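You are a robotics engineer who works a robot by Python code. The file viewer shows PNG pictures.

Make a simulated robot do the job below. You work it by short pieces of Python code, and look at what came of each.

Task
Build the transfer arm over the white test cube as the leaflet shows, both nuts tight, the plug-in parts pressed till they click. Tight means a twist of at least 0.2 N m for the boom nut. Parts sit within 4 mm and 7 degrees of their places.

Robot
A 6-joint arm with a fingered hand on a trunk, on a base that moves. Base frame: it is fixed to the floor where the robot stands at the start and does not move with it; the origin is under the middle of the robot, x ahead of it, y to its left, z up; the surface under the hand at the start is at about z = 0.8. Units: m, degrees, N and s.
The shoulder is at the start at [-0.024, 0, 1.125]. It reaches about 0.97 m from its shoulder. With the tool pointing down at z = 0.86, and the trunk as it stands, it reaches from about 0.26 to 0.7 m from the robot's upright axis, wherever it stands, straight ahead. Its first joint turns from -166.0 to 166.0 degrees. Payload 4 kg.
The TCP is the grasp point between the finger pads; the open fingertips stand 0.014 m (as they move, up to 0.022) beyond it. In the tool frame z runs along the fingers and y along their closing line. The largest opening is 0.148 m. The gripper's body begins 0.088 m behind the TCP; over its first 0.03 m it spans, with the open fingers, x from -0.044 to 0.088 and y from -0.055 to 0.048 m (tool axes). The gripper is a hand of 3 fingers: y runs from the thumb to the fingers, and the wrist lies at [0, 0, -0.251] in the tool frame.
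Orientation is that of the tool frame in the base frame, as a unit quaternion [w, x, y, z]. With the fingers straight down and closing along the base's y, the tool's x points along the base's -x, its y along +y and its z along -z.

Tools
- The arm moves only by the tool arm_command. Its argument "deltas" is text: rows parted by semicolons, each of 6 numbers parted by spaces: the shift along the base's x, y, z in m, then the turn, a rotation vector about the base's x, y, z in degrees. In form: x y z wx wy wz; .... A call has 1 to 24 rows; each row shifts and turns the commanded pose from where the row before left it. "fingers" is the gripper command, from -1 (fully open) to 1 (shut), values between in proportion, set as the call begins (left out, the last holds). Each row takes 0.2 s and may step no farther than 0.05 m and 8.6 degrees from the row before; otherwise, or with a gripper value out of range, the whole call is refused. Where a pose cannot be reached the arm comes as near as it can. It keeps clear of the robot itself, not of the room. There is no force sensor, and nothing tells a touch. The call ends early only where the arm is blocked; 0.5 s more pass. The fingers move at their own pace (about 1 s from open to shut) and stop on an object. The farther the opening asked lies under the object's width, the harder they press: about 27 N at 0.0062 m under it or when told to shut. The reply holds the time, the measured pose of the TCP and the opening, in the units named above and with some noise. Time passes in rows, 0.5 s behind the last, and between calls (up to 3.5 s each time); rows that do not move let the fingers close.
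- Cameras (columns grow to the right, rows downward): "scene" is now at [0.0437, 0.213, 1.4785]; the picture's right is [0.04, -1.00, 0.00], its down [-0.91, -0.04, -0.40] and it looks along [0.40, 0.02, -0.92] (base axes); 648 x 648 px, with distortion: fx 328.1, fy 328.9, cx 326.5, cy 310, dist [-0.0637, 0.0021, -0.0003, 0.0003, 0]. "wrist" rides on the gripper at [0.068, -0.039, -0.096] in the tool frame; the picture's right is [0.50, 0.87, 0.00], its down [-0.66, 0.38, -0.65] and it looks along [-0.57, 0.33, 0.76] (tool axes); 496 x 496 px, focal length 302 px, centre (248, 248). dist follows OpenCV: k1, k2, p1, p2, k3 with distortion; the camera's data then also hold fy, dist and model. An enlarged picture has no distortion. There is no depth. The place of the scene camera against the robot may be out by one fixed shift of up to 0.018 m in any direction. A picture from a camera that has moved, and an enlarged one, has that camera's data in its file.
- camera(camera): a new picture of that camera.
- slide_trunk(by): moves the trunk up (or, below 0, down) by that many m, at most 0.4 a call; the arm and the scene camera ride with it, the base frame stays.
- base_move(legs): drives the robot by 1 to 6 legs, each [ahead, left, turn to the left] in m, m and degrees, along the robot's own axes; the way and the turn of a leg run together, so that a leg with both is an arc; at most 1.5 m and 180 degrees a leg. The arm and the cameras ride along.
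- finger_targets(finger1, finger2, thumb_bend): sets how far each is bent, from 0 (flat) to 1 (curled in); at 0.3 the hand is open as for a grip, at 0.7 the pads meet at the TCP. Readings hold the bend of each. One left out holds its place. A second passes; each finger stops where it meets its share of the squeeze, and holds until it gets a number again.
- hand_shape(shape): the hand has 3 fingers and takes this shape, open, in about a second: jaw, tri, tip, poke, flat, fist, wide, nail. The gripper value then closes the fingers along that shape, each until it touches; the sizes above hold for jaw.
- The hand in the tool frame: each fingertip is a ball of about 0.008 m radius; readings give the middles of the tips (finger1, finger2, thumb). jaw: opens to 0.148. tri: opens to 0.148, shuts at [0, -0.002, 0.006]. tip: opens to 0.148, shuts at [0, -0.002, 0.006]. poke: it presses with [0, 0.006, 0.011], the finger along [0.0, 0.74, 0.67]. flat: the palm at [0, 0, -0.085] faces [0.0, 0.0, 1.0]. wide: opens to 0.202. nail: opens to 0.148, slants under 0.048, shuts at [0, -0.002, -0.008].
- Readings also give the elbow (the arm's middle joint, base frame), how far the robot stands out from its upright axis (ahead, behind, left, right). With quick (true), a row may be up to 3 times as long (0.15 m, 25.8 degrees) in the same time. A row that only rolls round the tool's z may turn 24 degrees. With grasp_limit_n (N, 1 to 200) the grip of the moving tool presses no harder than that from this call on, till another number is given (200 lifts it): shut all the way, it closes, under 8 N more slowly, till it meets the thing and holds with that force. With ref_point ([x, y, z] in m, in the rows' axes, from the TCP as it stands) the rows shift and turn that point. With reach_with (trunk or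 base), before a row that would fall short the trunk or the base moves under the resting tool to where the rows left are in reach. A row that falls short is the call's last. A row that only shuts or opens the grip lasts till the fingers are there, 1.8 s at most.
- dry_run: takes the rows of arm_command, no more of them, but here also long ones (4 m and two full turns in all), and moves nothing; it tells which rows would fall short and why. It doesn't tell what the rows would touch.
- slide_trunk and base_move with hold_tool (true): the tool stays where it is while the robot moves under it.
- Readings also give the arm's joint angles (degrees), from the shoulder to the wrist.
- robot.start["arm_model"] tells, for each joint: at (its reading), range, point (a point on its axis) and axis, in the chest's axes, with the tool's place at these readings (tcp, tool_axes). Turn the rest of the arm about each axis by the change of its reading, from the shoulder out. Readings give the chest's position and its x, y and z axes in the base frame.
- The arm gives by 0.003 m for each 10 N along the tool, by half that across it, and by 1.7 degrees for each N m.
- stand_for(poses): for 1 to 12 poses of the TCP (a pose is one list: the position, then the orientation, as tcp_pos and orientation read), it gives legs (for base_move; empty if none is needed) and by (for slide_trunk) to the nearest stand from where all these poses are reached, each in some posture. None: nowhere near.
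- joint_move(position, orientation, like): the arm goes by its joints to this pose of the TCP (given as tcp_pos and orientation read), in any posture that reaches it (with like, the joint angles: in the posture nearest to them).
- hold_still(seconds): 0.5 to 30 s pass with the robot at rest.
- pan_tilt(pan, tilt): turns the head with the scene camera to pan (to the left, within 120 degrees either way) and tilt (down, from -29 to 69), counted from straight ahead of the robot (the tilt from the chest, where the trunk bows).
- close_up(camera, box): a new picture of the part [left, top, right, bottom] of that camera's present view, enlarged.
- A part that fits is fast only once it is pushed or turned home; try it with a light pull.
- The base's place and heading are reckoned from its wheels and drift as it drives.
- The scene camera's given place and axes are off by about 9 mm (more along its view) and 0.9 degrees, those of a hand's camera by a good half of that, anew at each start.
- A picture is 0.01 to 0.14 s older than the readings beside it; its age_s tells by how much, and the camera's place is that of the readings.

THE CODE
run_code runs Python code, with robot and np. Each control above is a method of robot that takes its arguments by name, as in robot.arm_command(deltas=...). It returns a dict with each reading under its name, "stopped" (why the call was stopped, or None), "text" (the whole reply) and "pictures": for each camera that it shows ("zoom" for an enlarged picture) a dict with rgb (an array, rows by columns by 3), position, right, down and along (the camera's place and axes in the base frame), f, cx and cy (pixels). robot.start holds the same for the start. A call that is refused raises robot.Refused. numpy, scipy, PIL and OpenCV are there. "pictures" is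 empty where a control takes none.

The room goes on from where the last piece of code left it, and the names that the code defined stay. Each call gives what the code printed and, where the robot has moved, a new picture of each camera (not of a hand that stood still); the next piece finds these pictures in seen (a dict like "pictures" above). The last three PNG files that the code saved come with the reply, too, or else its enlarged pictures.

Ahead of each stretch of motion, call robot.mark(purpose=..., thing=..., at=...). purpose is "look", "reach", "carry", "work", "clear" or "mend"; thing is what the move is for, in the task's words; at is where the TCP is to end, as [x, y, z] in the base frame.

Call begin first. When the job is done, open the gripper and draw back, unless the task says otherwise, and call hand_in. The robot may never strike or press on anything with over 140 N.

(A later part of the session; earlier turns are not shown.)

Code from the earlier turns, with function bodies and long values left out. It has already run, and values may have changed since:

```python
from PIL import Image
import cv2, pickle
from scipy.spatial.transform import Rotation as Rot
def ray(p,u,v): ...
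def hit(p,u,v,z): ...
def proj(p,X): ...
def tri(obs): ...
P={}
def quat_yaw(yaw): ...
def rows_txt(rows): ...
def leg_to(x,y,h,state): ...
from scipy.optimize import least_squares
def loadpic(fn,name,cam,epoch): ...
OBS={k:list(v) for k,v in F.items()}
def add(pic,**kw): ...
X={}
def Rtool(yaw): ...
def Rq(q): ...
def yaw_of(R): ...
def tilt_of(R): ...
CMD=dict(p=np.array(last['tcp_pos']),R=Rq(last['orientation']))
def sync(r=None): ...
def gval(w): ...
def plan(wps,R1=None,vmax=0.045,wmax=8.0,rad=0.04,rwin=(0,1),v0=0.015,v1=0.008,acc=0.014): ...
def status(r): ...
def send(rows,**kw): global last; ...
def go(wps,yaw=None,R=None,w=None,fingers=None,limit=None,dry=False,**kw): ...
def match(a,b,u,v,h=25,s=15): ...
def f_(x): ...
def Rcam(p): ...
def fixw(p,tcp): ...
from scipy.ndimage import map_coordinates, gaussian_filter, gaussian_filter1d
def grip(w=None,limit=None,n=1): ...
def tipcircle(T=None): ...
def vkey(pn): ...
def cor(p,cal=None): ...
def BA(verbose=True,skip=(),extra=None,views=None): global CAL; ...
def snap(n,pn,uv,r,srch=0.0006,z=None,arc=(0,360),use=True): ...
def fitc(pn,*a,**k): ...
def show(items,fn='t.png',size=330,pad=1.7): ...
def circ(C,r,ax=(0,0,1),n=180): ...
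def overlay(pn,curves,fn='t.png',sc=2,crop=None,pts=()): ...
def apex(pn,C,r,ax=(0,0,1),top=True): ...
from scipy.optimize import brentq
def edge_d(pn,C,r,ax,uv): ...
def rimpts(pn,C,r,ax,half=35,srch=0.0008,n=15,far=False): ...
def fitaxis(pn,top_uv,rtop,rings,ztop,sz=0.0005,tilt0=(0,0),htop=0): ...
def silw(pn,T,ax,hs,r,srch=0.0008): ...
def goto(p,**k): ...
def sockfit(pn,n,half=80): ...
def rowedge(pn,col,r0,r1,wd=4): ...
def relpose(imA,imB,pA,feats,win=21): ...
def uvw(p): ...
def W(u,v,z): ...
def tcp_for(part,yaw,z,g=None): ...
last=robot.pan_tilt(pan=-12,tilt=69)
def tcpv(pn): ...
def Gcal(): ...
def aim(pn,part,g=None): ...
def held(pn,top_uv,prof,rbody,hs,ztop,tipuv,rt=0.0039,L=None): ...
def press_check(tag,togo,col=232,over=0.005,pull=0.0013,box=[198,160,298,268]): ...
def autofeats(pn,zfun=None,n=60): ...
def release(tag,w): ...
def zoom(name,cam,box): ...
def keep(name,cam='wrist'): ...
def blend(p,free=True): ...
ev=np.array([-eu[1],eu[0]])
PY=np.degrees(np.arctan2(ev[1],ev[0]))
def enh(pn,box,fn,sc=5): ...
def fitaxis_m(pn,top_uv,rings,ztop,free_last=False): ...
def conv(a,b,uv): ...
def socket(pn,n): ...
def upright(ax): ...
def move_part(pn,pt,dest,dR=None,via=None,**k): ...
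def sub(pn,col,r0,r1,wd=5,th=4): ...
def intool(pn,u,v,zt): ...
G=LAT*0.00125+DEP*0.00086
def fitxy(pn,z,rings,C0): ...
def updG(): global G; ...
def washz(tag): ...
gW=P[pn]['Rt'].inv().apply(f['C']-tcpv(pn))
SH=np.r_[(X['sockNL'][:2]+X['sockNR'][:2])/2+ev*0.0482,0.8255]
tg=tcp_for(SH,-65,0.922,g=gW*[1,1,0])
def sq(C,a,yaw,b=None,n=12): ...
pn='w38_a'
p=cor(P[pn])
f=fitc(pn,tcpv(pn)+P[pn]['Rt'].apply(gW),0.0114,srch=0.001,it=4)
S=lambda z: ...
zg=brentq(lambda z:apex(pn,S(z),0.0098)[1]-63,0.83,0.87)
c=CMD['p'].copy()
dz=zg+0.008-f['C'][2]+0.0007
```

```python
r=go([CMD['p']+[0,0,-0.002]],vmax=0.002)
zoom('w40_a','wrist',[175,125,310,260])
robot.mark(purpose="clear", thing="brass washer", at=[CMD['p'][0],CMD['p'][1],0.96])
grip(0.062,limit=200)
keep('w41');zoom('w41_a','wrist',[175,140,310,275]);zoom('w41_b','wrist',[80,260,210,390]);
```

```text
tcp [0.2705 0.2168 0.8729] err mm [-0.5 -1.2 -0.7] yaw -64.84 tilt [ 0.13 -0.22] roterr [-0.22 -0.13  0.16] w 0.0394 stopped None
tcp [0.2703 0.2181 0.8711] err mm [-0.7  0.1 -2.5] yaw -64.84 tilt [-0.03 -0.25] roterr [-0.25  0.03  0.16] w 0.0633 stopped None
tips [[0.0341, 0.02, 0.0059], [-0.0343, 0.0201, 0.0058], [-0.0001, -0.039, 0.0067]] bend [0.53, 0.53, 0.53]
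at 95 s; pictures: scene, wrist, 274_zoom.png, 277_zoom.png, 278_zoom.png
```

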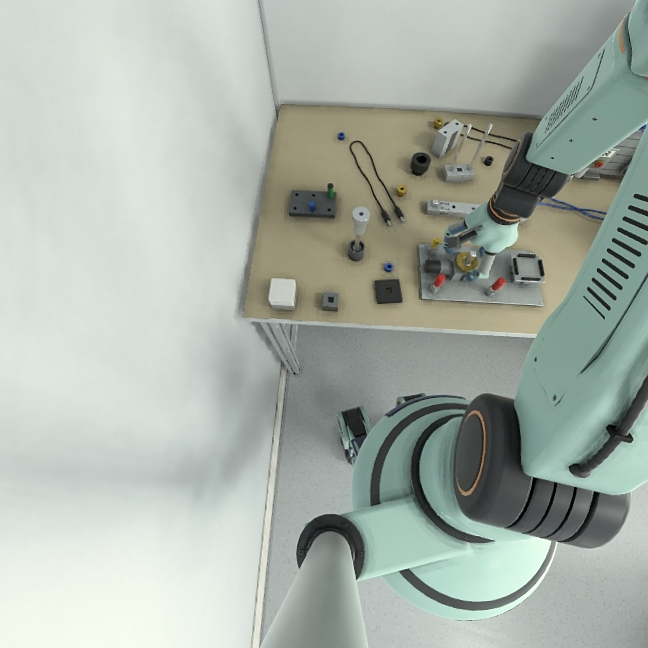

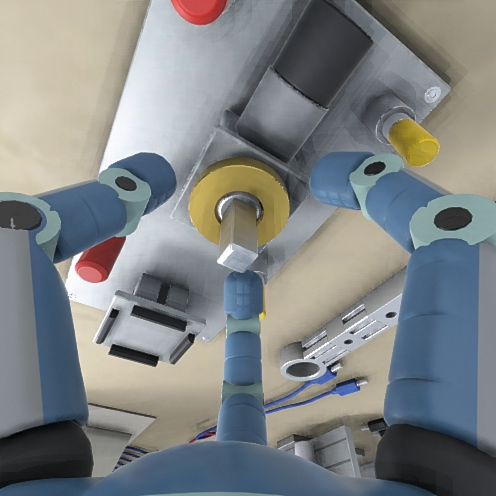

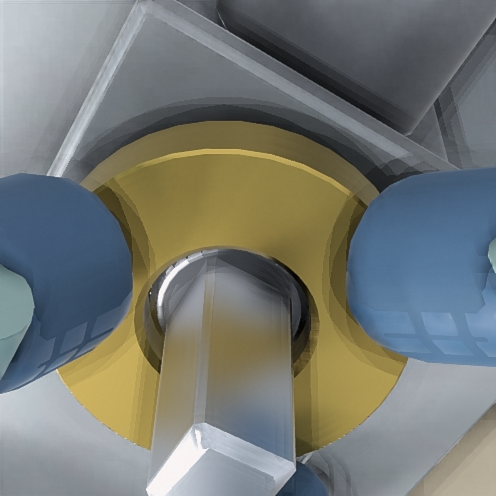

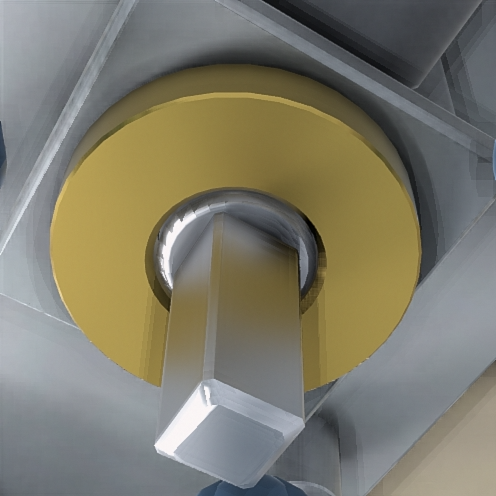

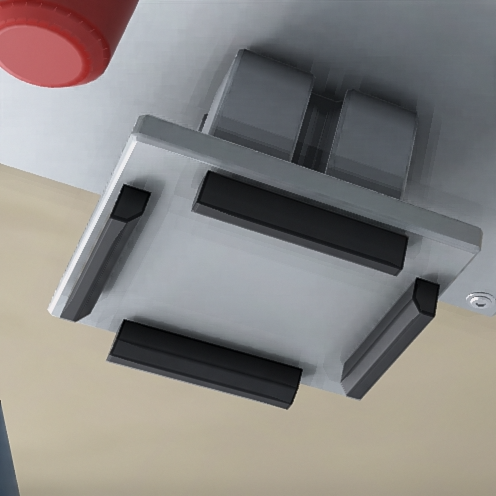

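```python
zoom('s6_a','scene',[250,255,355,330]);zoom('s6_b','scene',[350,245,425,320])
for n,o in dict(nestA=[('w41_b',134,136),('s1_e',352,355),('s2_e',193,490)],nestB=[('w41_b',480,245),('s1_e',238,212),('s2_e',169,355)],nestC=[('w41_b',50,313),('s1_e',503,252),('s2_e',352,498)]).items():
    OBS[n]=o
add('w41_a',shaft=(227,442));add('w41_b',screwFR=(481,302));add('w38_b',screwFL=(347,180))
add('w41',screwFL=(432.5,95.5),ring=(301,368.5),boomH3=(348.5,341),boomH2=(391,315))
BA(verbose=['nestA','nestB','nestC','shaft','screwFL','sockFL'],views=['w41','w38'])
for n in['nestA','nestB','nestC','shaft']:print(n,uvw(X[n])*1e3)
p=cor(P['w41_a']);print([uvw(hit(p,*q,X['shaft'][2]-0.0013))*1e3 for q in[(206,379),(305,424),(250,490),(154,448)]])
Image.fromarray(cv2.resize(P['s6_a']['rgb'],None,fx=2,fy=2,interpolation=cv2.INTER_CUBIC)).save('t1.png');Image.fromarray(cv2.resize(P['s6_b']['rgb'],None,fx=2,fy=2,interpolation=cv2.INTER_CUBIC)).save('t2.png')
```

```text
cost 81.7 451 wrist deg,mm [-0.5621 -0.0035 -0.0859] [ 2.3985  0.7283 -2.1604] tool-frame mm [ 1.9458  1.6475 -2.1096]
epochs {0: array([4.3766, 3.7453, 0.6012])}
w38 shift [-0.5  0.1 -0.2] sd [0.5 0.4 0.7] raw-cam [-0.5 -0.1 -1.2] cmd [0.5 0.3 0.6]
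w41 shift [-0.8  0.  -0.1] sd [0.4 0.4 0.5] raw-cam [-1.  -1.4  0.2] cmd [0.4 0.3 0.6]
sockFL [0.2878 0.2931 0.8261] [0.5 0.5 4. ] [('s0_a', [-0.0, -0.1]), ('s1_d', [-0.1, 0.1]), ('s2_b', [0.1, 0.1]), ('w0_e', [-0.0, -0.0]), ('w1_e', [-0.0, 0.0])]
screwFL [0.2935 0.3166 0.8073] [0.5 0.5 4. ] [('s0_a', [0.1, 0.4]), ('s1_d', [0.0, -0.4]), ('s2_b', [0.0, 0.1]), ('w0_e', [-0.1, 0.1]), ('w1_e', [-0.0, -0.0]), ('w38_b', [-0.0, -0.0]), ('w41', [0.3, -0.2])]
shaft [0.2685 0.2167 0.8887] [0.7 0.6 4. ] [('s0_a', [0.1, 0.0]), ('s1_d', [-0.1, 0.4]), ('s2_b', [0.4, 0.4]), ('w41_a', [0.1, 0.0])]
nestA [0.2831 0.106  0.8442] [0.6 0.7 4. ] [('s1_e', [-0.0, -0.0]), ('s2_e', [-0.2, 0.5]), ('w41_b', [0.0, 0.1])]
nestB [0.3428 0.1324 0.8425] [0.8 0.7 4. ] [('s1_e', [-0.0, -0.3]), ('s2_e', [-0.3, -0.5]), ('w41_b', [-0.2, -0.1])]
nestC [0.3091 0.0485 0.8452] [0.7 0.7 4. ] [('s1_e', [-0.1, -0.0]), ('s2_e', [0.2, -0.0]), ('w41_b', [-0.0, -0.0])]
nestA [107.0199 -32.3988 844.1731]
nestB [107.2403  32.9336 842.4558]
nestC [170.1273 -32.0127 845.1708]
shaft [ -0.011   -0.6806 888.7226]
[array([ -5.3261,  -6.307 , 887.4226]), array([ -5.3096,   5.3483, 887.4226]), array([  6.0533,   5.5188, 887.4226]), array([  5.8396,  -6.3135, 887.4226])]
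at 95 s; pictures: t1.png, t2.png
```

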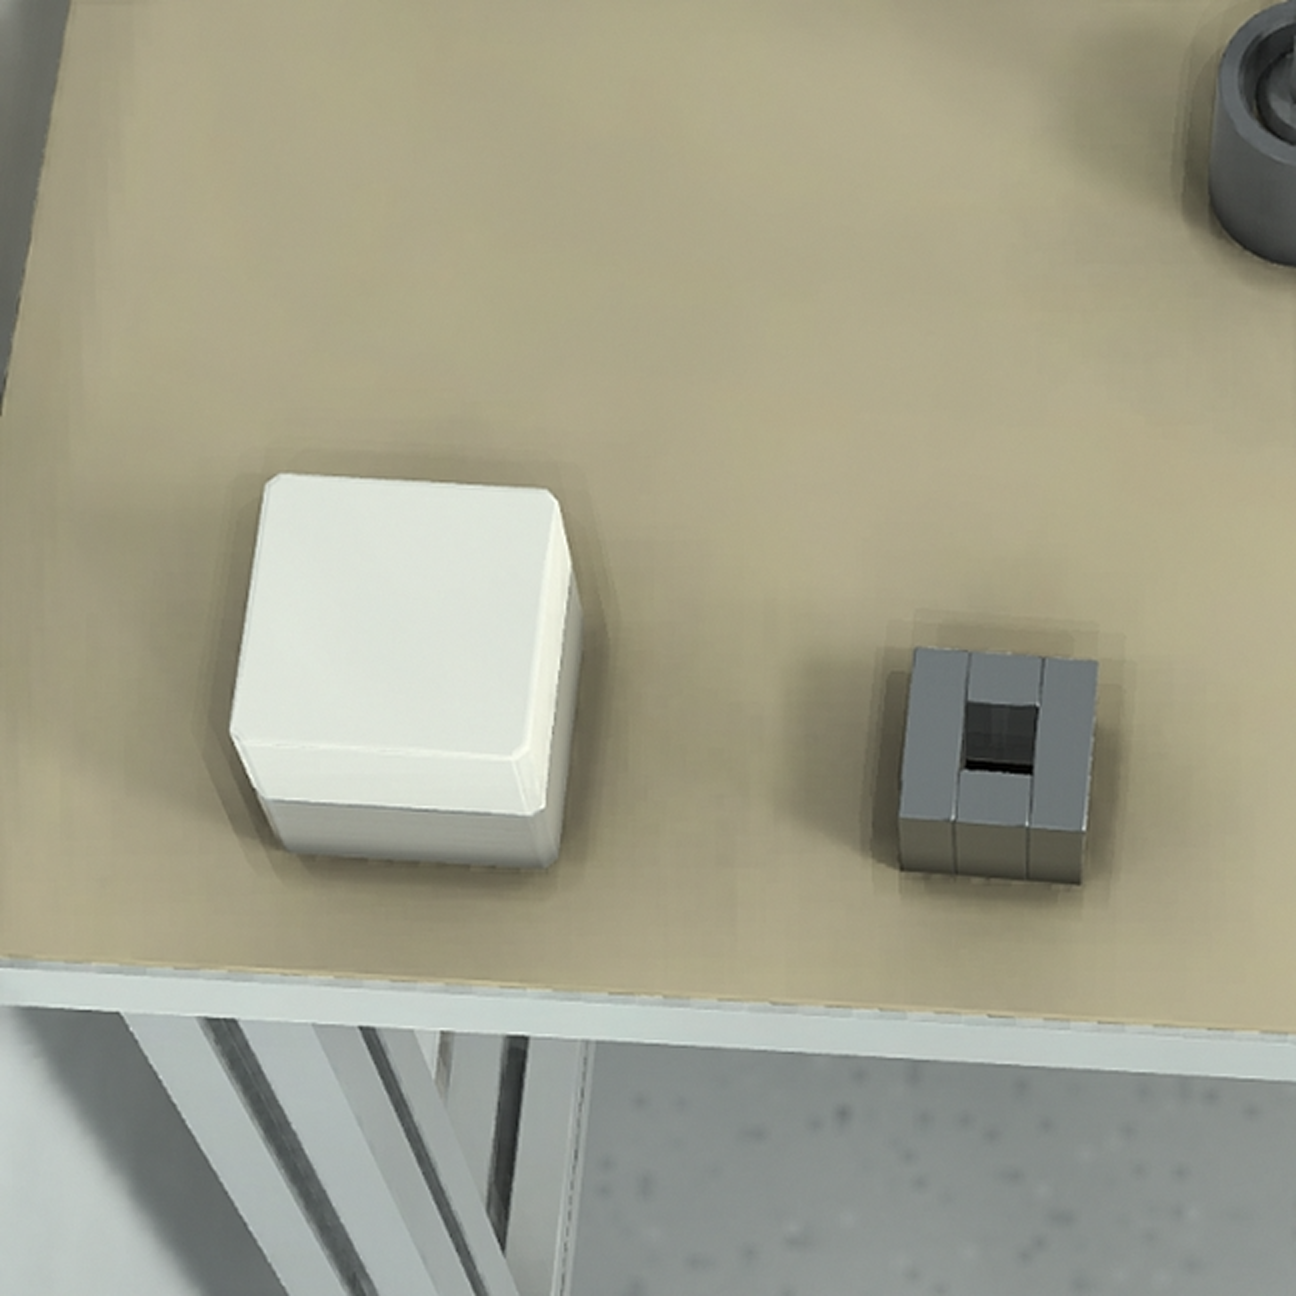

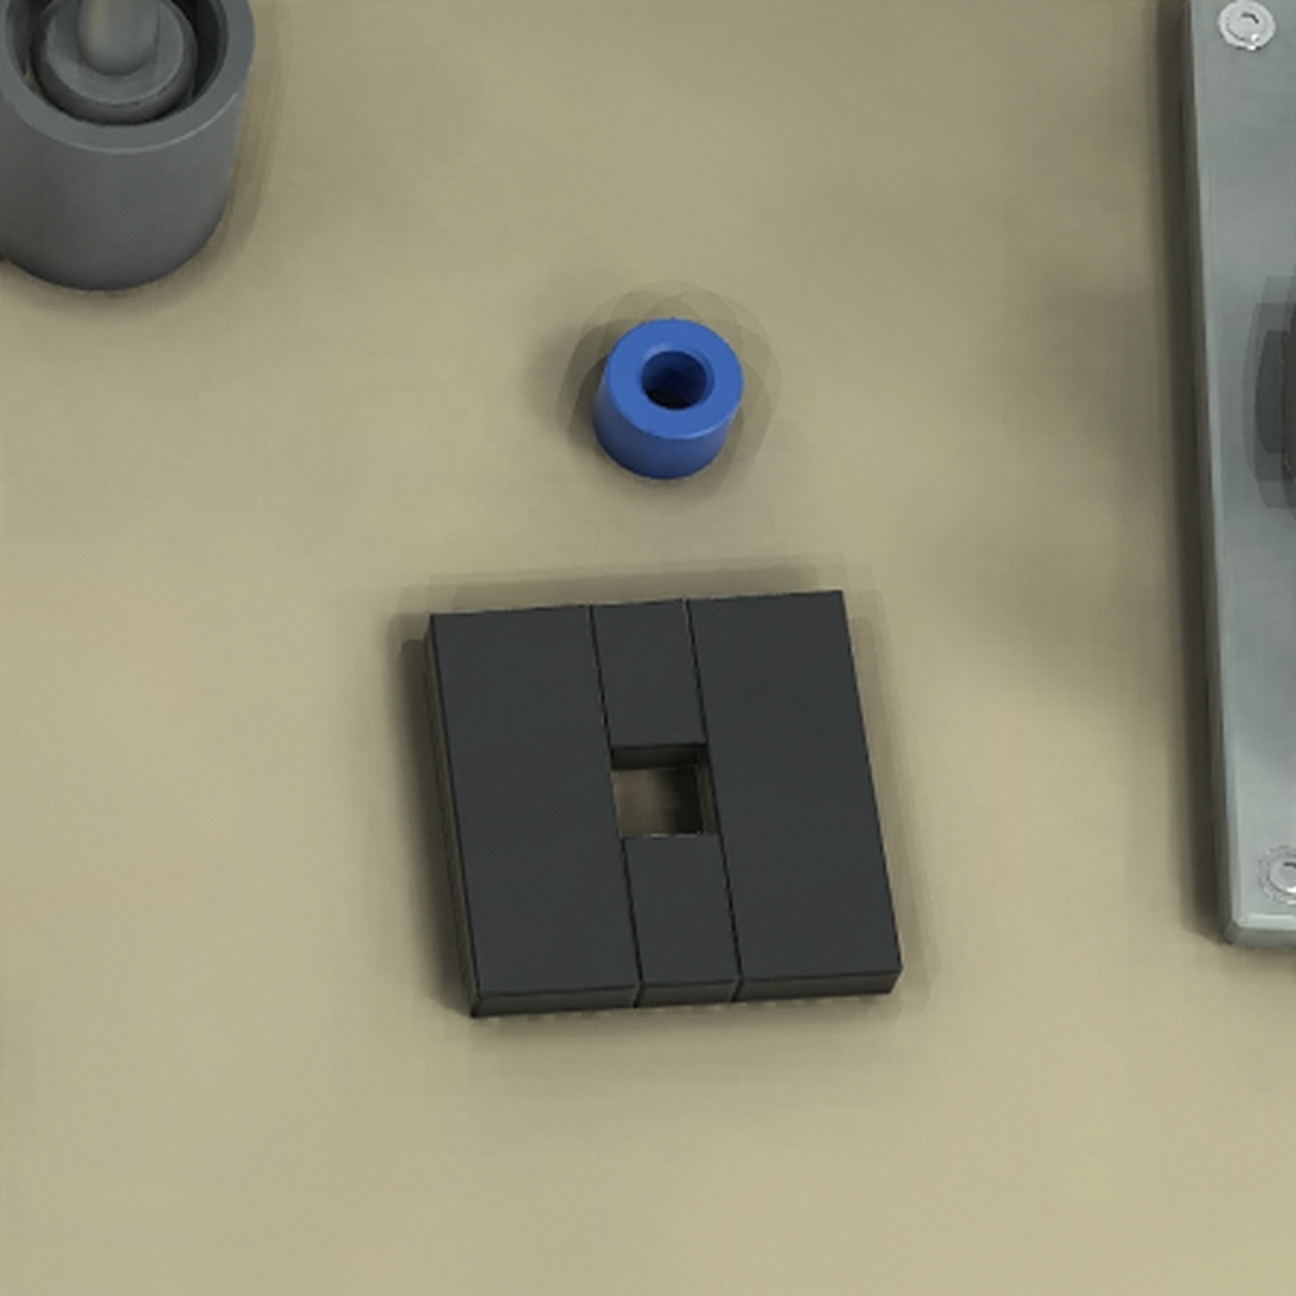

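```python
updG()
SH=np.r_[X['shaft'][:2]*0.5+0.5*((X['sockNL'][:2]+X['sockNR'][:2])/2+ev*0.0482),0.826];print(SH)
TZ=0.7985
def quad(pn,pts,z,sc=1):
    p=cor(P[pn]);Q=np.array([hit(p,(u+0.5)/sc-0.5,(v+0.5)/sc-0.5,z) for u,v in pts]);C=Q.mean(0);E=np.roll(Q,-1,0)-Q
    ang=np.degrees(np.arctan2(E[:,1],E[:,0]));yaw=np.degrees(np.angle(np.exp(4j*np.radians(ang-PY)).mean()))/4+PY
    print(pn,'centre',C,'uv',uvw(C)[:2]*1e3,'sides',np.linalg.norm(E,axis=1)*1e3,'yaw %.2f'%yaw);return C,yaw
def height(pn,top,bot,sc=1,zb=None):
    p=cor(P[pn]);B=hit(p,bot[0]/sc,bot[1]/sc,TZ if zb is None else zb);d=ray(p,top[0]/sc,top[1]/sc);t=((B-p['position'])[:2]@d[:2])/(d[:2]@d[:2]);return (p['position']+d*t)[2]
print('cube h',height('s6_a',(380,750),(410,861),2),'cw',height('s6_a',(1027,826),(1027,880),2),'plate',height('s6_b',(738,980),(735,1002),2),'blue',height('s6_b',(672,439),(663,478),2))
quad('s6_a',[(267,473),(558,490),(527,760),(229,742)],0.845,2)
quad('s0_b',[(78,433),(174,398),(189,500),(89,532)],0.845)
quad('s6_a',[(915,648),(1098,660),(1088,830),(899,818)],0.8245,2)
quad('s6_a',[(967,701),(1039,705),(1033,774),(960,770)],0.8245,2)
quad('s6_b',[(430,614),(843,590),(903,970),(477,995)],0.8065,2)
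quad('s6_b',[(610,749),(707,743),(720,833),(622,839)],0.8065,2)
quad('s1_f',[(439,309),(538,223),(616,317),(513,404)],0.8065)
quad('w19d_a',[(220,217),(308,208),(281,290),(196,297)],0.8065)
print('blue1',hit(cor(P['s6_b']),337,189,0.811),hit(cor(P['s1_f']),461,199,0.811))
# nest rails
p=cor(P['w41_b'])
for nm,q in dict(L1=(192,210),L2=(399,275),R1=(108,360),R2=(290,408),N1=(126,222),N2=(74,320),F1=(420,313),F2=(343,380)).items():print(nm,uvw(hit(p,*q,0.852))*1e3)
overlay('s1_e',[sq(W(0.1385,0,0.844),0.064,PY,n=30),sq(W(0.1385,0,0.844),0.047,PY,n=30),sq(W(0.1385,0,0.851),0.05,PY,n=30)],'t1.png',sc=3,crop=(220,100,520,380))
overlay('w41_b',[sq(W(0.1385,0,0.844),0.064,PY,n=30),sq(W(0.1385,0,0.844),0.047,PY,n=30),sq(W(0.1385,0,0.851),0.05,PY,n=30)],'t2.png',sc=2);
```

```text
G lat,dep 0.31721122944705743 1.1279459515143422
[0.2689 0.2166 0.826 ]
cube h 0.8473508756702762 cw 0.8239319339774384 plate 0.8048592294689154 blue 0.8089220362739609
s6_a centre [0.0328 0.5377 0.845 ] uv [-389.4196  -85.1484] sides [50.0735 50.1293 49.9321 50.143 ] yaw 23.99
s0_b centre [0.0307 0.5351 0.845 ] uv [-387.8638  -88.0773] sides [51.9081 54.0958 51.9967 51.3162] yaw 22.77
s6_a centre [0.0678 0.4409 0.8245] uv [-286.7019  -92.5152] sides [31.7932 31.8018 32.2859 31.9258] yaw 23.60
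s6_a centre [0.0679 0.441  0.8245] uv [-286.7517  -92.3494] sides [12.4395 12.9424 12.5265 12.9624] yaw 23.43
s6_b centre [0.1529 0.3424 0.8065] uv [-162.0898  -54.9033] sides [53.9195 53.767  54.1235 53.7437] yaw 31.26
s6_b centre [0.1528 0.3421 0.8065] uv [-161.8678  -55.0598] sides [12.5394 12.7194 12.586  12.7076] yaw 31.31
s1_f centre [0.1522 0.34   0.8065] uv [-160.1507  -56.4259] sides [53.6396 54.4596 53.9463 52.5713] yaw 31.15
w19d_a centre [0.1518 0.3384 0.8065] uv [-158.872  -57.477] sides [12.004  12.866  12.2967 12.6537] yaw 30.82
blue1 [0.2056 0.3649 0.811 ] [0.2052 0.3622 0.811 ]
L1 [110.4222 -18.6087 852.    ]
L2 [110.1768  19.687  852.    ]
R1 [168.7598 -18.0485 852.    ]
R2 [168.5883  19.9935 852.    ]
N1 [119.8549 -27.3744 852.    ]
N2 [157.0427 -27.4727 852.    ]
F1 [119.981  28.244 852.   ]
F2 [151.5822  25.1834 852.    ]
at 95 s; pictures: t1.png, t2.png
```

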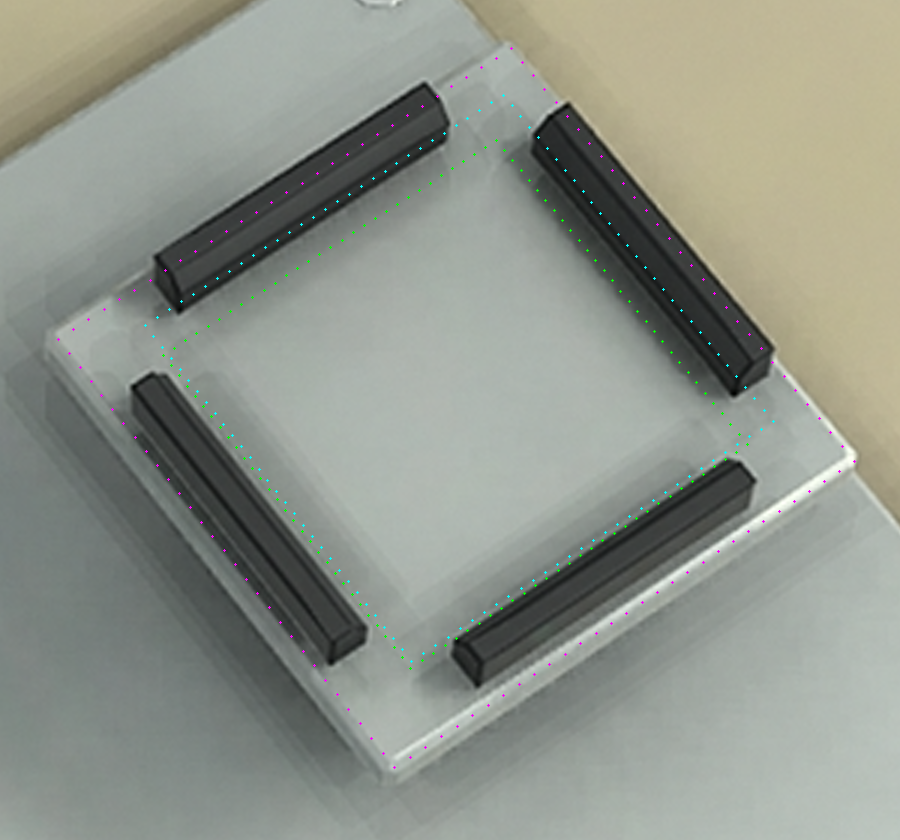

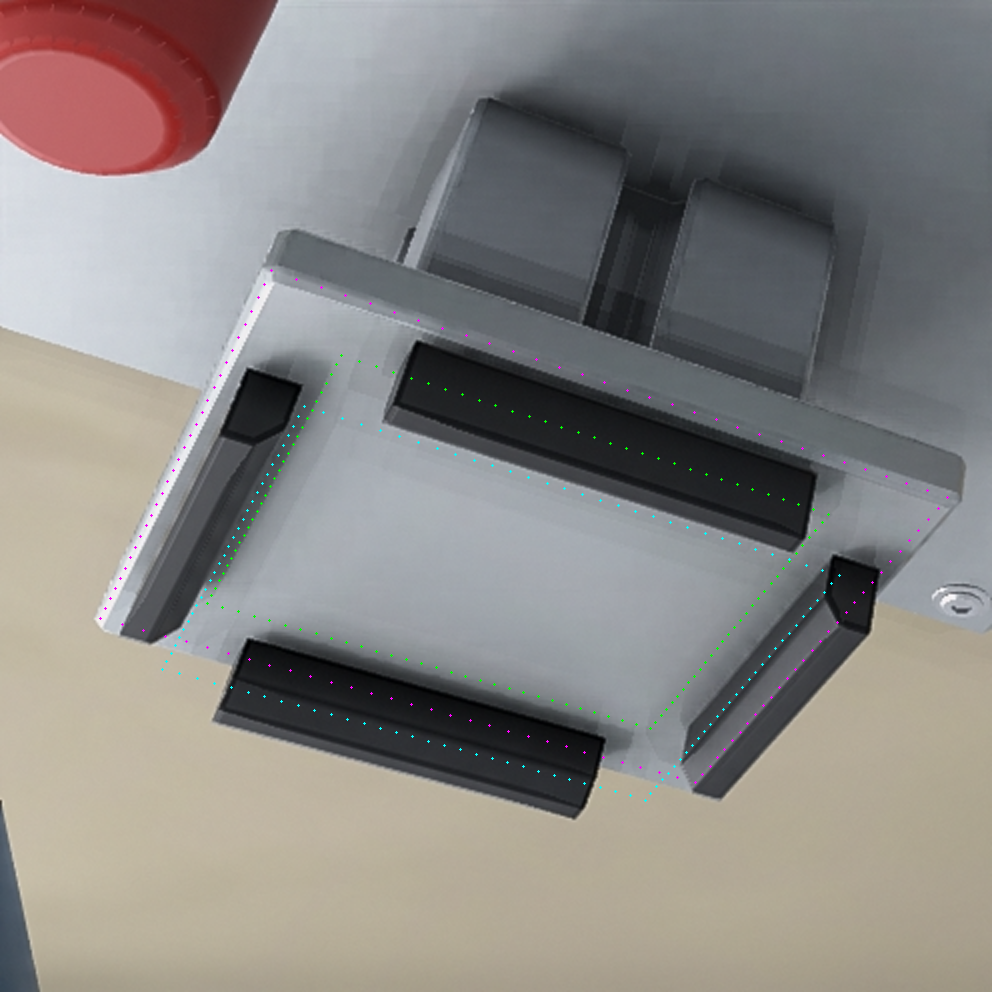

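```python
NEST=W(0.1395,0.0003,0.844);CUBE=np.array([0.0322,0.5365,0.8485])
gC=G+np.array([0,-0.006,0])
c=CMD['p'].copy();tg=tcp_for(CUBE,24,0.885,g=gC)
wp=[[c[0],c[1],0.975],[0.13,0.37,1.0],np.r_[tg[:2],0.96],tg]
go(wp,yaw=24,dry=True)
robot.mark(purpose="reach", thing="white test cube", at=[tg[0],tg[1],0.84])
r=go(wp,yaw=24,w=0.082,rad=[0.04,0.08,0.04],rwin=(0.15,0.85))
keep('w42');zoom('w42_a','wrist',[160,110,330,280]);
```

```text
16 every row is in reach
tcp [0.028  0.5414 0.8823] err mm [-1.3  0.5 -2.7] yaw 23.90 tilt [ 0.14 -0.09] roterr [-0.09 -0.14 -0.1 ] w 0.0813 stopped None
at 100 s; pictures: scene, wrist, 285_zoom.png
```

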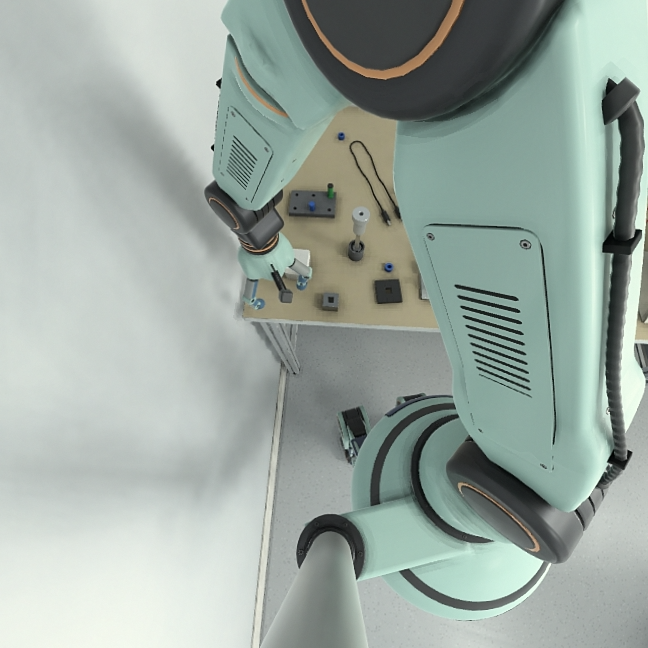

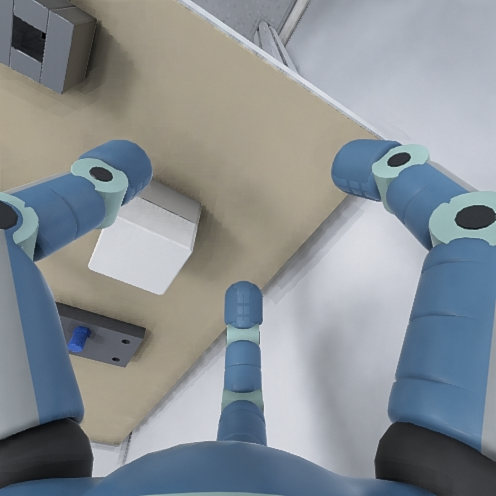

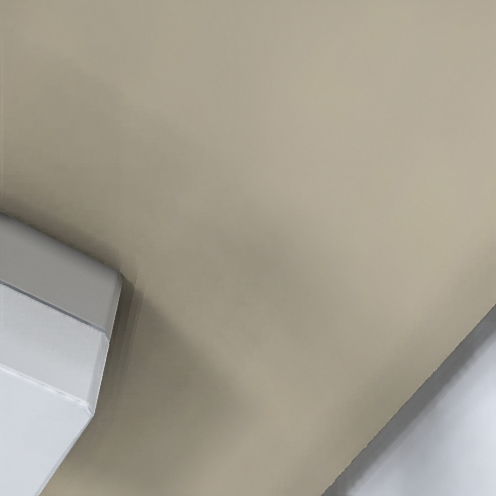

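```python
print(last['text'])
zoom('w42_b','wrist',[70,165,215,310]);zoom('s7_a','scene',[230,180,410,330]);zoom('w42_c','wrist',[0,0,110,110])
for n in['cwHole','blueP']:print(n,proj(cor(P['w42']),X[n]))
```

```text
clock: 99.9
tcp_pos: [0.028, 0.5414, 0.8823]
orientation: [0.001, -0.207, 0.978, -0.001]
width: 0.0813
shape: jaw
bend: [0.48, 0.48, 0.48]
fingertips: [[0.0417, 0.0242, 0.0061], [-0.0424, 0.0252, 0.0058], [0.0001, -0.0486, 0.0056]]
joint angles: [-32.0, 26.5, 0.0, 118.6, -8.8, 28.8, -34.7]
elbow: [-0.0183, 0.348, 1.4188]
joints allow a turn about the tool's z of: [200.0, -130.0]
trunk travel left (down, up): [-0.275, 0.042]
robot x, y, heading: [-0.0921, 0.1458, 39.5]
stands out: [0.423, 0.278, 0.343, 0.26]
chest position: [-0.134, 0.1116, 1.1291]
chest axes: [[0.7628, 0.633, -0.1323], [-0.6386, 0.7695, 0.0], [0.1018, 0.0845, 0.9912]]
head pan, tilt: [-12.0, 68.7]
cwHole [[32.8053 42.7791]]
blueP [[ 76.3143 347.8164]]
at 100 s; pictures: 287_zoom.png, 288_zoom.png, 289_zoom.png
```

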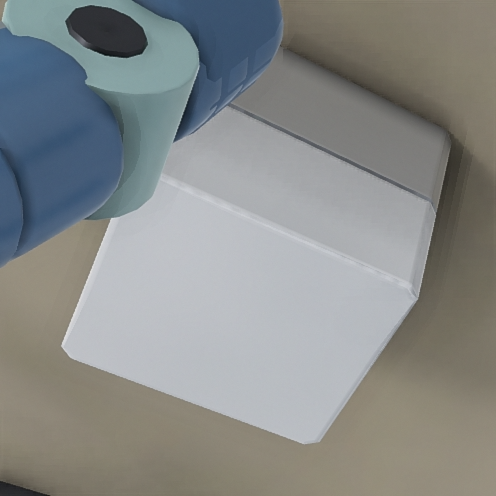

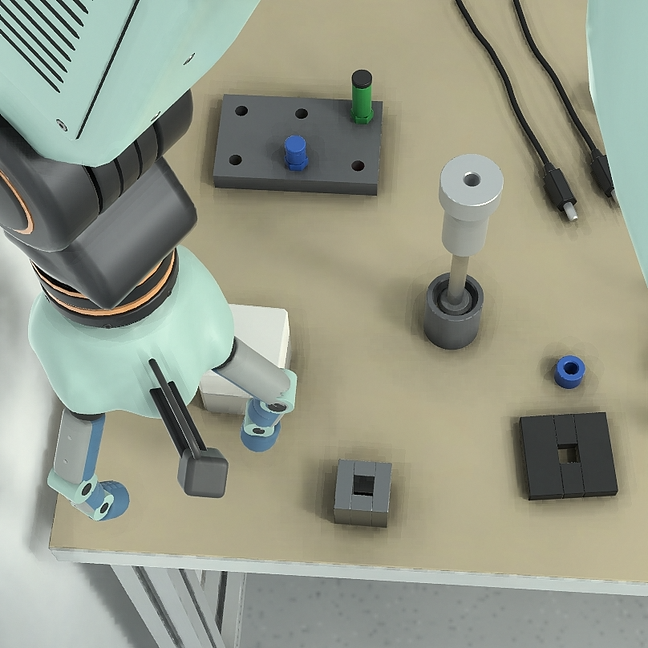

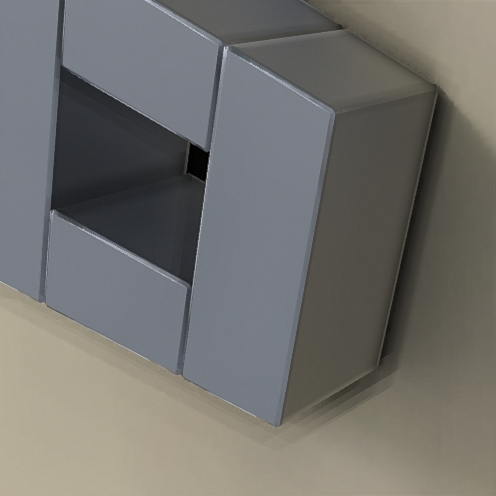

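```python
def fitsq(pn,z,pts,a,b=None,C0=None,yaw0=None,fit_size=False):
    """fit a rectangle (a along u, b along v) on the plane z to edge pixels"""
    b=a if b is None else b;p=cor(P[pn]);Q=np.array([hit(p,u,v,z)[:2] for u,v in pts]);C0=Q.mean(0) if C0 is None else np.array(C0)[:2];yaw0=PY if yaw0 is None else yaw0
    def f(x):
        k=1+x[3] if fit_size else 1
        t=np.radians(x[2]);e2=np.array([np.cos(t),np.sin(t)]);e1=np.array([e2[1],-e2[0]]);d=Q-x[:2]
        return np.r_[np.maximum(abs(d@e1)-a*k/2,abs(d@e2)-b*k/2)*1e3,x[3]*1e-3]
    s=least_squares(f,[C0[0],C0[1],yaw0,0],x_scale=[1e-3,1e-3,1,0.01]);print('centre',s.x[:2],'uv',uvw(np.r_[s.x[:2],0])[:2]*1e3,'yaw %.2f'%s.x[2],'size x%.4f'%(1+s.x[3]),'res',np.round(s.fun[:-1],2));return np.r_[s.x[:2],z],s.x[2],1+s.x[3]
C,yw,k=fitsq('w42_b',0.8475,[(163,174),(408,283),(416,299),(321,440),(305,443),(72,360),(62,345),(111,220)],0.05,fit_size=True)
C,yw,k=fitsq('w42_b',0.8475,[(163,174),(408,283),(416,299),(321,440),(305,443),(72,360),(62,345),(111,220)],0.05)
CUBE=C;CY=yw
print('dist to suction',np.linalg.norm(C[:2]-X['suct'][:2]),X['suct'])
overlay('s7_a',[sq(C,0.05,yw,n=20),sq(np.r_[C[:2],TZ],0.05,yw,n=20)],'t1.png',sc=4,crop=(170,280,330,450));
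```

```text
centre [0.1099 0.5423] uv [-362.2673  -12.854 ] yaw 22.11 size x1.0124 res [ 0.38 -0.07 -0.17 -0.14 -0.07  0.38 -0.07 -0.24]
centre [0.1099 0.5423] uv [-362.2694  -12.8543] yaw 22.06 size x1.0000 res [0.67 0.26 0.12 0.18 0.22 0.71 0.23 0.08]
dist to suction 0.13555010962157976 [0.2049 0.4457 0.9487]
at 100 s; pictures: t1.png
```

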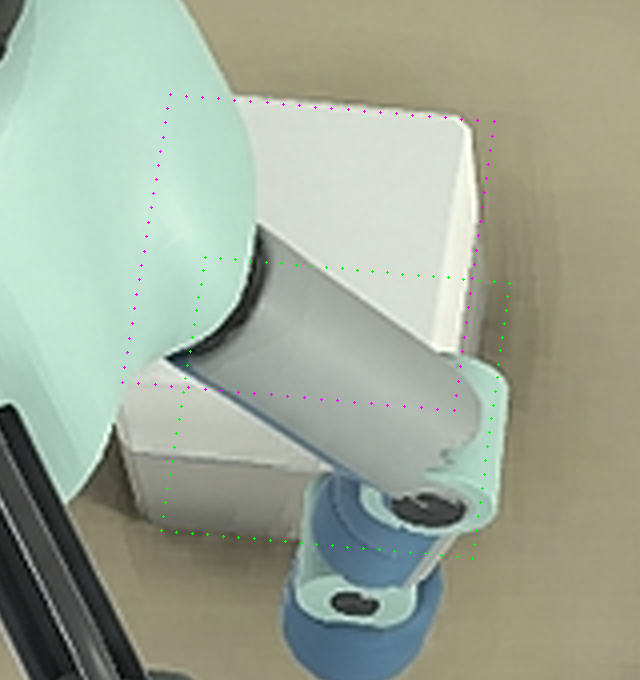

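```python
gC=G+np.array([0,-0.006,0])
tg=tcp_for(CUBE,22.1,0.88,g=gC);c=CMD['p'].copy()
robot.mark(purpose="reach", thing="white test cube", at=[tg[0],tg[1],0.84])
r=go([(c+tg)/2+[0,0,0.01],tg],yaw=22.1,vmax=0.03)
keep('w43');zoom('w43_a','wrist',[150,100,340,290]);
```

```text
tcp [0.1066 0.5471 0.8785] err mm [-0.5  0.3 -1.5] yaw 22.49 tilt [0. 0.] roterr [-0.    0.    0.39] w 0.0813 stopped None
at 101 s; pictures: scene, wrist, 292_zoom.png
```

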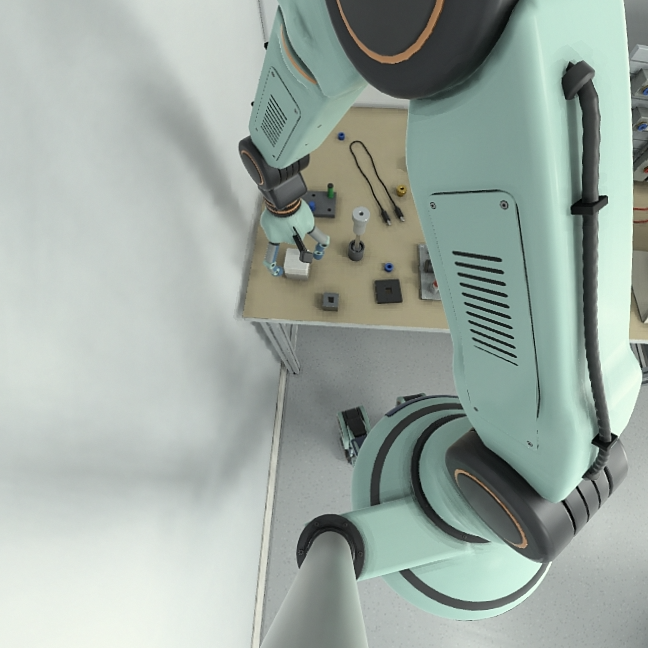

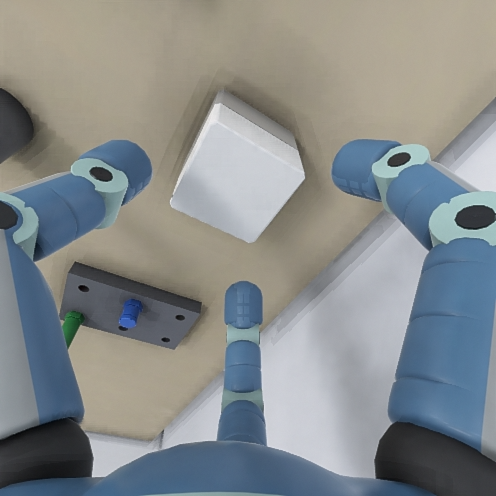

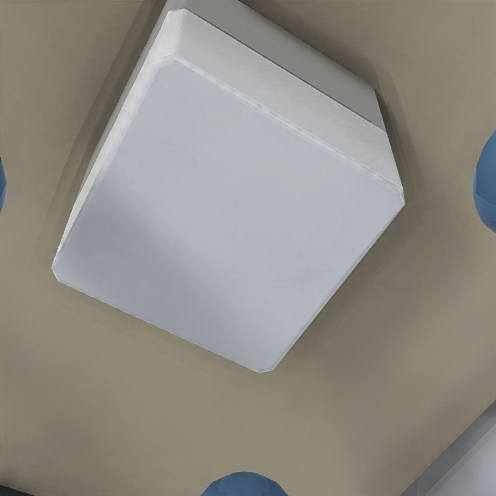

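```python
pts=[(176,56),(398,187),(404,206),(273,370),(258,373),(57,280),(52,267),(158,62)]
C,yw,k=fitsq('w43_a',0.8475,pts,0.05,fit_size=True)
d=aim('w43_a',C,gC);print(d*1e3,yaw_of(P['w43_a']['Rt']))
c=CMD['p'].copy();dy=yw-yaw_of(P['w43_a']['Rt'])
r=go([c+[d[0],d[1],-0.015],[c[0]+d[0],c[1]+d[1],0.841]],yaw=yaw_of(CMD['R'])+dy,vmax=0.02,rad=0.01)
grip(limit=15);keep('w44');zoom('w44_a','wrist',[140,130,350,340]);
```

```text
centre [0.1085 0.5429] uv [-363.3571  -13.8517] yaw 21.38 size x1.0078 res [-0.05  0.13 -0.15  0.07  0.09 -0.01  0.11 -0.19]
[ -1.0829   0.6459 -32.0187] 22.34412544932036
tcp [0.1056 0.5481 0.8403] err mm [-0.5  0.7 -0.7] yaw 21.32 tilt [ 0.13 -0.09] roterr [-0.09 -0.13  0.18] w 0.0813 stopped None
tcp [0.1055 0.5479 0.8398] err mm [-0.6  0.5 -1.2] yaw 21.32 tilt [ 0.13 -0.09] roterr [-0.09 -0.13  0.18] w 0.0517 stopped None
tips [[0.0305, 0.0155, 0.0054], [-0.03, 0.0157, 0.0055], [0.0006, -0.0292, 0.0042]] bend [0.57, 0.56, 0.57]
at 105 s; pictures: scene, wrist, 297_zoom.png
```

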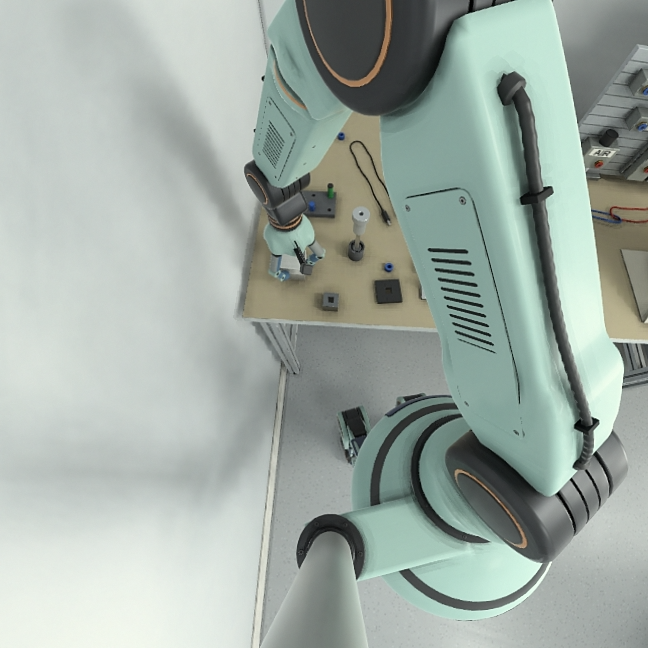

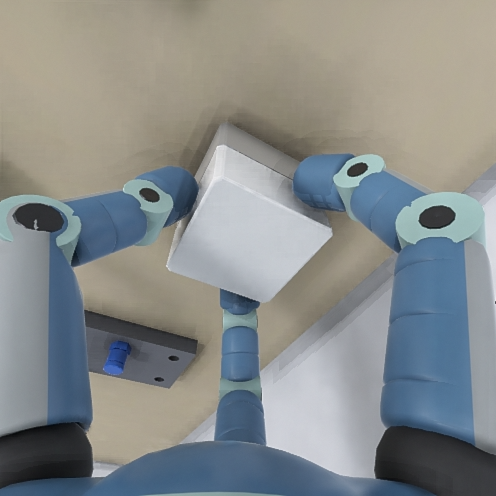

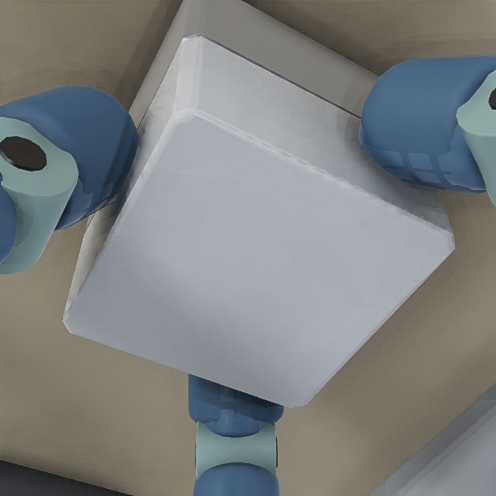

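```python
pts=[(200,113),(449,229),(455,246),(305,404),(290,407),(71,334),(64,322),(176,117)]
C,yw,k=fitsq('w44_a',0.8475,pts,0.05,fit_size=True)
gC=P['w44_a']['Rt'].inv().apply(C-tcpv('w44_a'));dyC=yw-yaw_of(P['w44_a']['Rt']);print(gC*1e3,dyC)
yN=PY-dyC;tg=tcp_for(NEST,yN,0.905,g=gC*[1,1,0]);c=CMD['p'].copy()
wp=[[c[0],c[1],0.99],[0.15,0.37,1.02],np.r_[tg[:2],0.98],tg]
go(wp,yaw=yN,dry=True)
robot.mark(purpose="carry", thing="white test cube", at=[tg[0],tg[1],0.887])
r=go(wp,yaw=yN,rad=[0.05,0.08,0.05],rwin=(0.2,0.85),v0=0.008,v1=0.006,acc=0.011,vmax=0.04)
keep('w45');zoom('w45_a','wrist',[140,90,350,340]);print(last['fingertips'])
```

```text
centre [0.1061 0.5508] uv [-371.5333  -12.882 ] yaw 23.10 size x1.0159 res [ 0.18  0.63 -0.17 -0.64 -0.06  0.86  0.04 -0.85]
[-1.43    2.941  -6.8801] 1.7046679674206509
19 every row is in reach
tcp [0.3258 0.0846 0.9033] err mm [ 0.1 -1.4 -1.7] yaw 22.37 tilt [0. 0.] roterr [-0.    0.    0.08] w 0.051 stopped None
[[0.0292, 0.0177, 0.0046], [-0.03, 0.0182, 0.0051], [-0.0002, -0.0277, 0.0038]]
at 109 s; pictures: scene, wrist, 302_zoom.png
```

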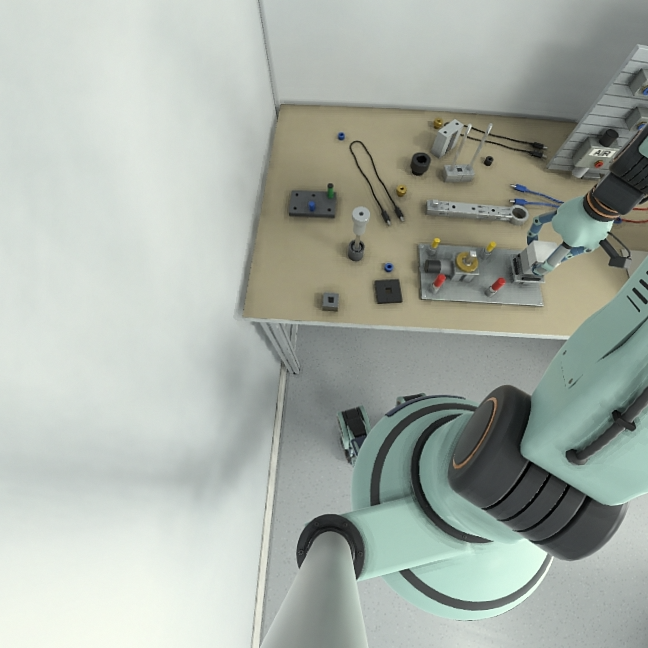

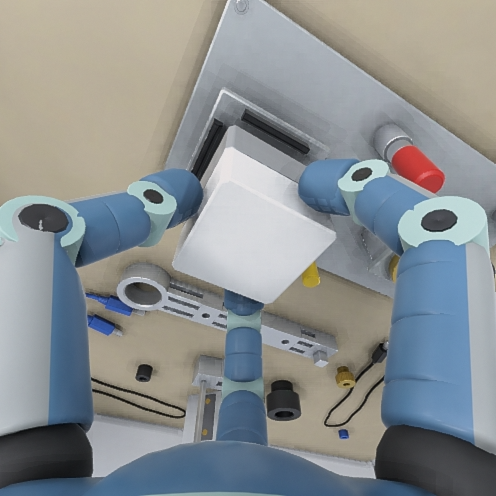

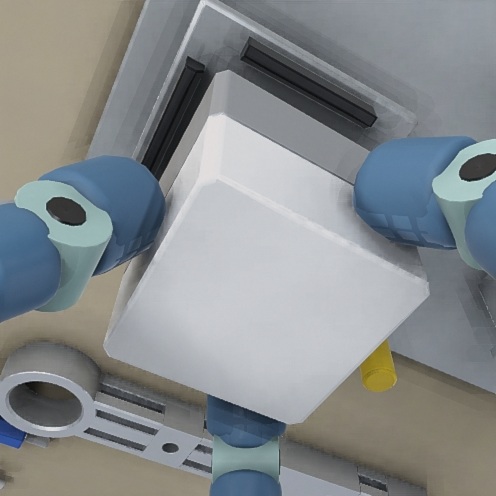

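```python
def big(pn,box,fn='t.png',sc=4,gam=None):
    t=cv2.resize(P[pn]['rgb'][box[1]:box[3],box[0]:box[2]],None,fx=sc,fy=sc,interpolation=cv2.INTER_CUBIC)
    if gam: t=(255*(t/255.)**gam).astype(np.uint8)
    for x in range(-(-box[0]//20)*20,box[2],20):
        X_=int((x+0.5-box[0])*sc);cv2.line(t,(X_,0),(X_,7),(255,0,0),1);cv2.putText(t,str(x),(X_-12,19),0,0.38,(255,0,0),1)
    for y in range(-(-box[1]//20)*20,box[3],20):
        Y_=int((y+0.5-box[1])*sc);cv2.line(t,(0,Y_),(7,Y_),(255,0,0),1);cv2.putText(t,str(y),(9,Y_+4),0,0.38,(255,0,0),1)
    Image.fromarray(t).save(fn)
def fitedges(pns,segs,C,R,srch=(6,3,1.5),dof=(1,1,1,1,1,1),prior=None,n=14,draw=None,circs=()):
    """model-based edge fit. segs: list of (A,B) in the part's frame; returns C,R"""
    pns=[pns] if isinstance(pns,str) else pns
    segs=segs if isinstance(segs,dict) else {pn:segs for pn in pns}
    C0,R0_=np.array(C,float),R;x=np.zeros(6);mask=np.array(dof,bool)
    def pose(x): return C0+x[:3],Rot.from_rotvec(x[3:])*R0_
    ims={pn:gaussian_filter(P[pn]['rgb'].astype(np.float32),(0.7,0.7,0)) for pn in pns};ps={pn:cor(P[pn]) for pn in pns}
    for sr in srch:
        C,R=pose(x);D=[]
        for pn in pns:
            M=[];T=[]
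            for A,B in segs[pn]:
                for t in np.linspace(0.08,0.92,n): M.append(np.array(A)*(1-t)+np.array(B)*t);T.append(np.array(B)-np.array(A))
            M=np.array(M);T=np.array(T);uv=proj(ps[pn],C+R.apply(M));tn=proj(ps[pn],C+R.apply(M+T*0.01))-uv;tn/=np.linalg.norm(tn,axis=1)[:,None];nr=np.c_[-tn[:,1],tn[:,0]]
            o=np.arange(-sr,sr+0.01,0.25);q=uv[:,None]+nr[:,None]*o[None,:,None]
            I=np.mean([np.stack([map_coordinates(ims[pn][...,c],[(q+tn[:,None]*k)[...,1],(q+tn[:,None]*k)[...,0]],order=1,mode='nearest') for c in range(3)],-1) for k in(-2,0,2)],0)
            Gr=np.linalg.norm(gaussian_filter1d(np.gradient(I,axis=1),2,axis=1),axis=2);j=Gr.argmax(1);ok=(j>0)&(j<len(o)-1)&(Gr.max(1)>0.4)
            D.append((pn,M[ok],nr[ok],q[np.arange(len(j)),j][ok]))
        def f(y):
            z=x.copy();z[mask]=y;C,R=pose(z)
            r=np.concatenate([((proj(ps[pn],C+R.apply(M))-e)*nr).sum(1) for pn,M,nr,e in D]);r=np.sign(r)*np.sqrt(np.log1p((r/0.8)**2))*0.8
            return np.r_[r,(z/np.array(prior))] if prior is not None else r
        s=least_squares(f,x[mask],x_scale=np.array([1e-3]*3+[1e-2]*3)[mask]);x[mask]=s.x
    C,R=pose(x);print('C',C,'yaw %.2f'%np.degrees(np.arctan2(*R.apply([0,1,0])[[1,0]])),'tilt',np.degrees(R.apply([0,0,1])[:2]),'mad %.2f'%np.median(abs(s.fun)),len(s.fun))
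    if draw:
        for i,pn in enumerate(pns): overlay(pn,[C+R.apply(np.linspace(A,B,25)) for A,B in segs[pn]],f't{i}.png',**(draw if isinstance(draw,dict) else {}))
    return C,R
def Ruv(yaw): return Rot.from_euler('z',yaw-90,degrees=True)   # part frame: x along u, y along v
a=0.025;b=0.023
cube_segs=[((-b,-a,0),(b,-a,0)),((-a,-b,0),(-a,b,0)),((-b,a,0),(b,a,0)),((a,0,0),(a,b,0)),((0,-a,-0.024),(b,-a,-0.024)),((-0.01,-a,-0.0485),(b,-a,-0.0485)),((a,-b,-0.0485),(a,-0.005,-0.0485))]
print('reference, on the bench');C1,R1=fitedges('w43_a',cube_segs[:5],[0.1085,0.5429,0.8475],Ruv(21.4),draw=True)
Image.open('t0.png').save('t2.png')
C0=tcpv('w45_a')+P['w45_a']['Rt'].apply(gC)
C2,R2=fitedges('w45_a',cube_segs,C0,Ruv(PY),srch=(12,8,4,2),draw=True)
Image.open('t0.png').save('t3.png')
```

```text
reference, on the bench
C [0.1078 0.5419 0.8491] yaw 21.57 tilt [-0.4869 -0.1421] mad 0.11 65
C [0.3242 0.0892 0.9128] yaw 22.67 tilt [ 0.4474 -0.2018] mad 0.18 88
at 109 s; pictures: t2.png, t0.png, t3.png
```

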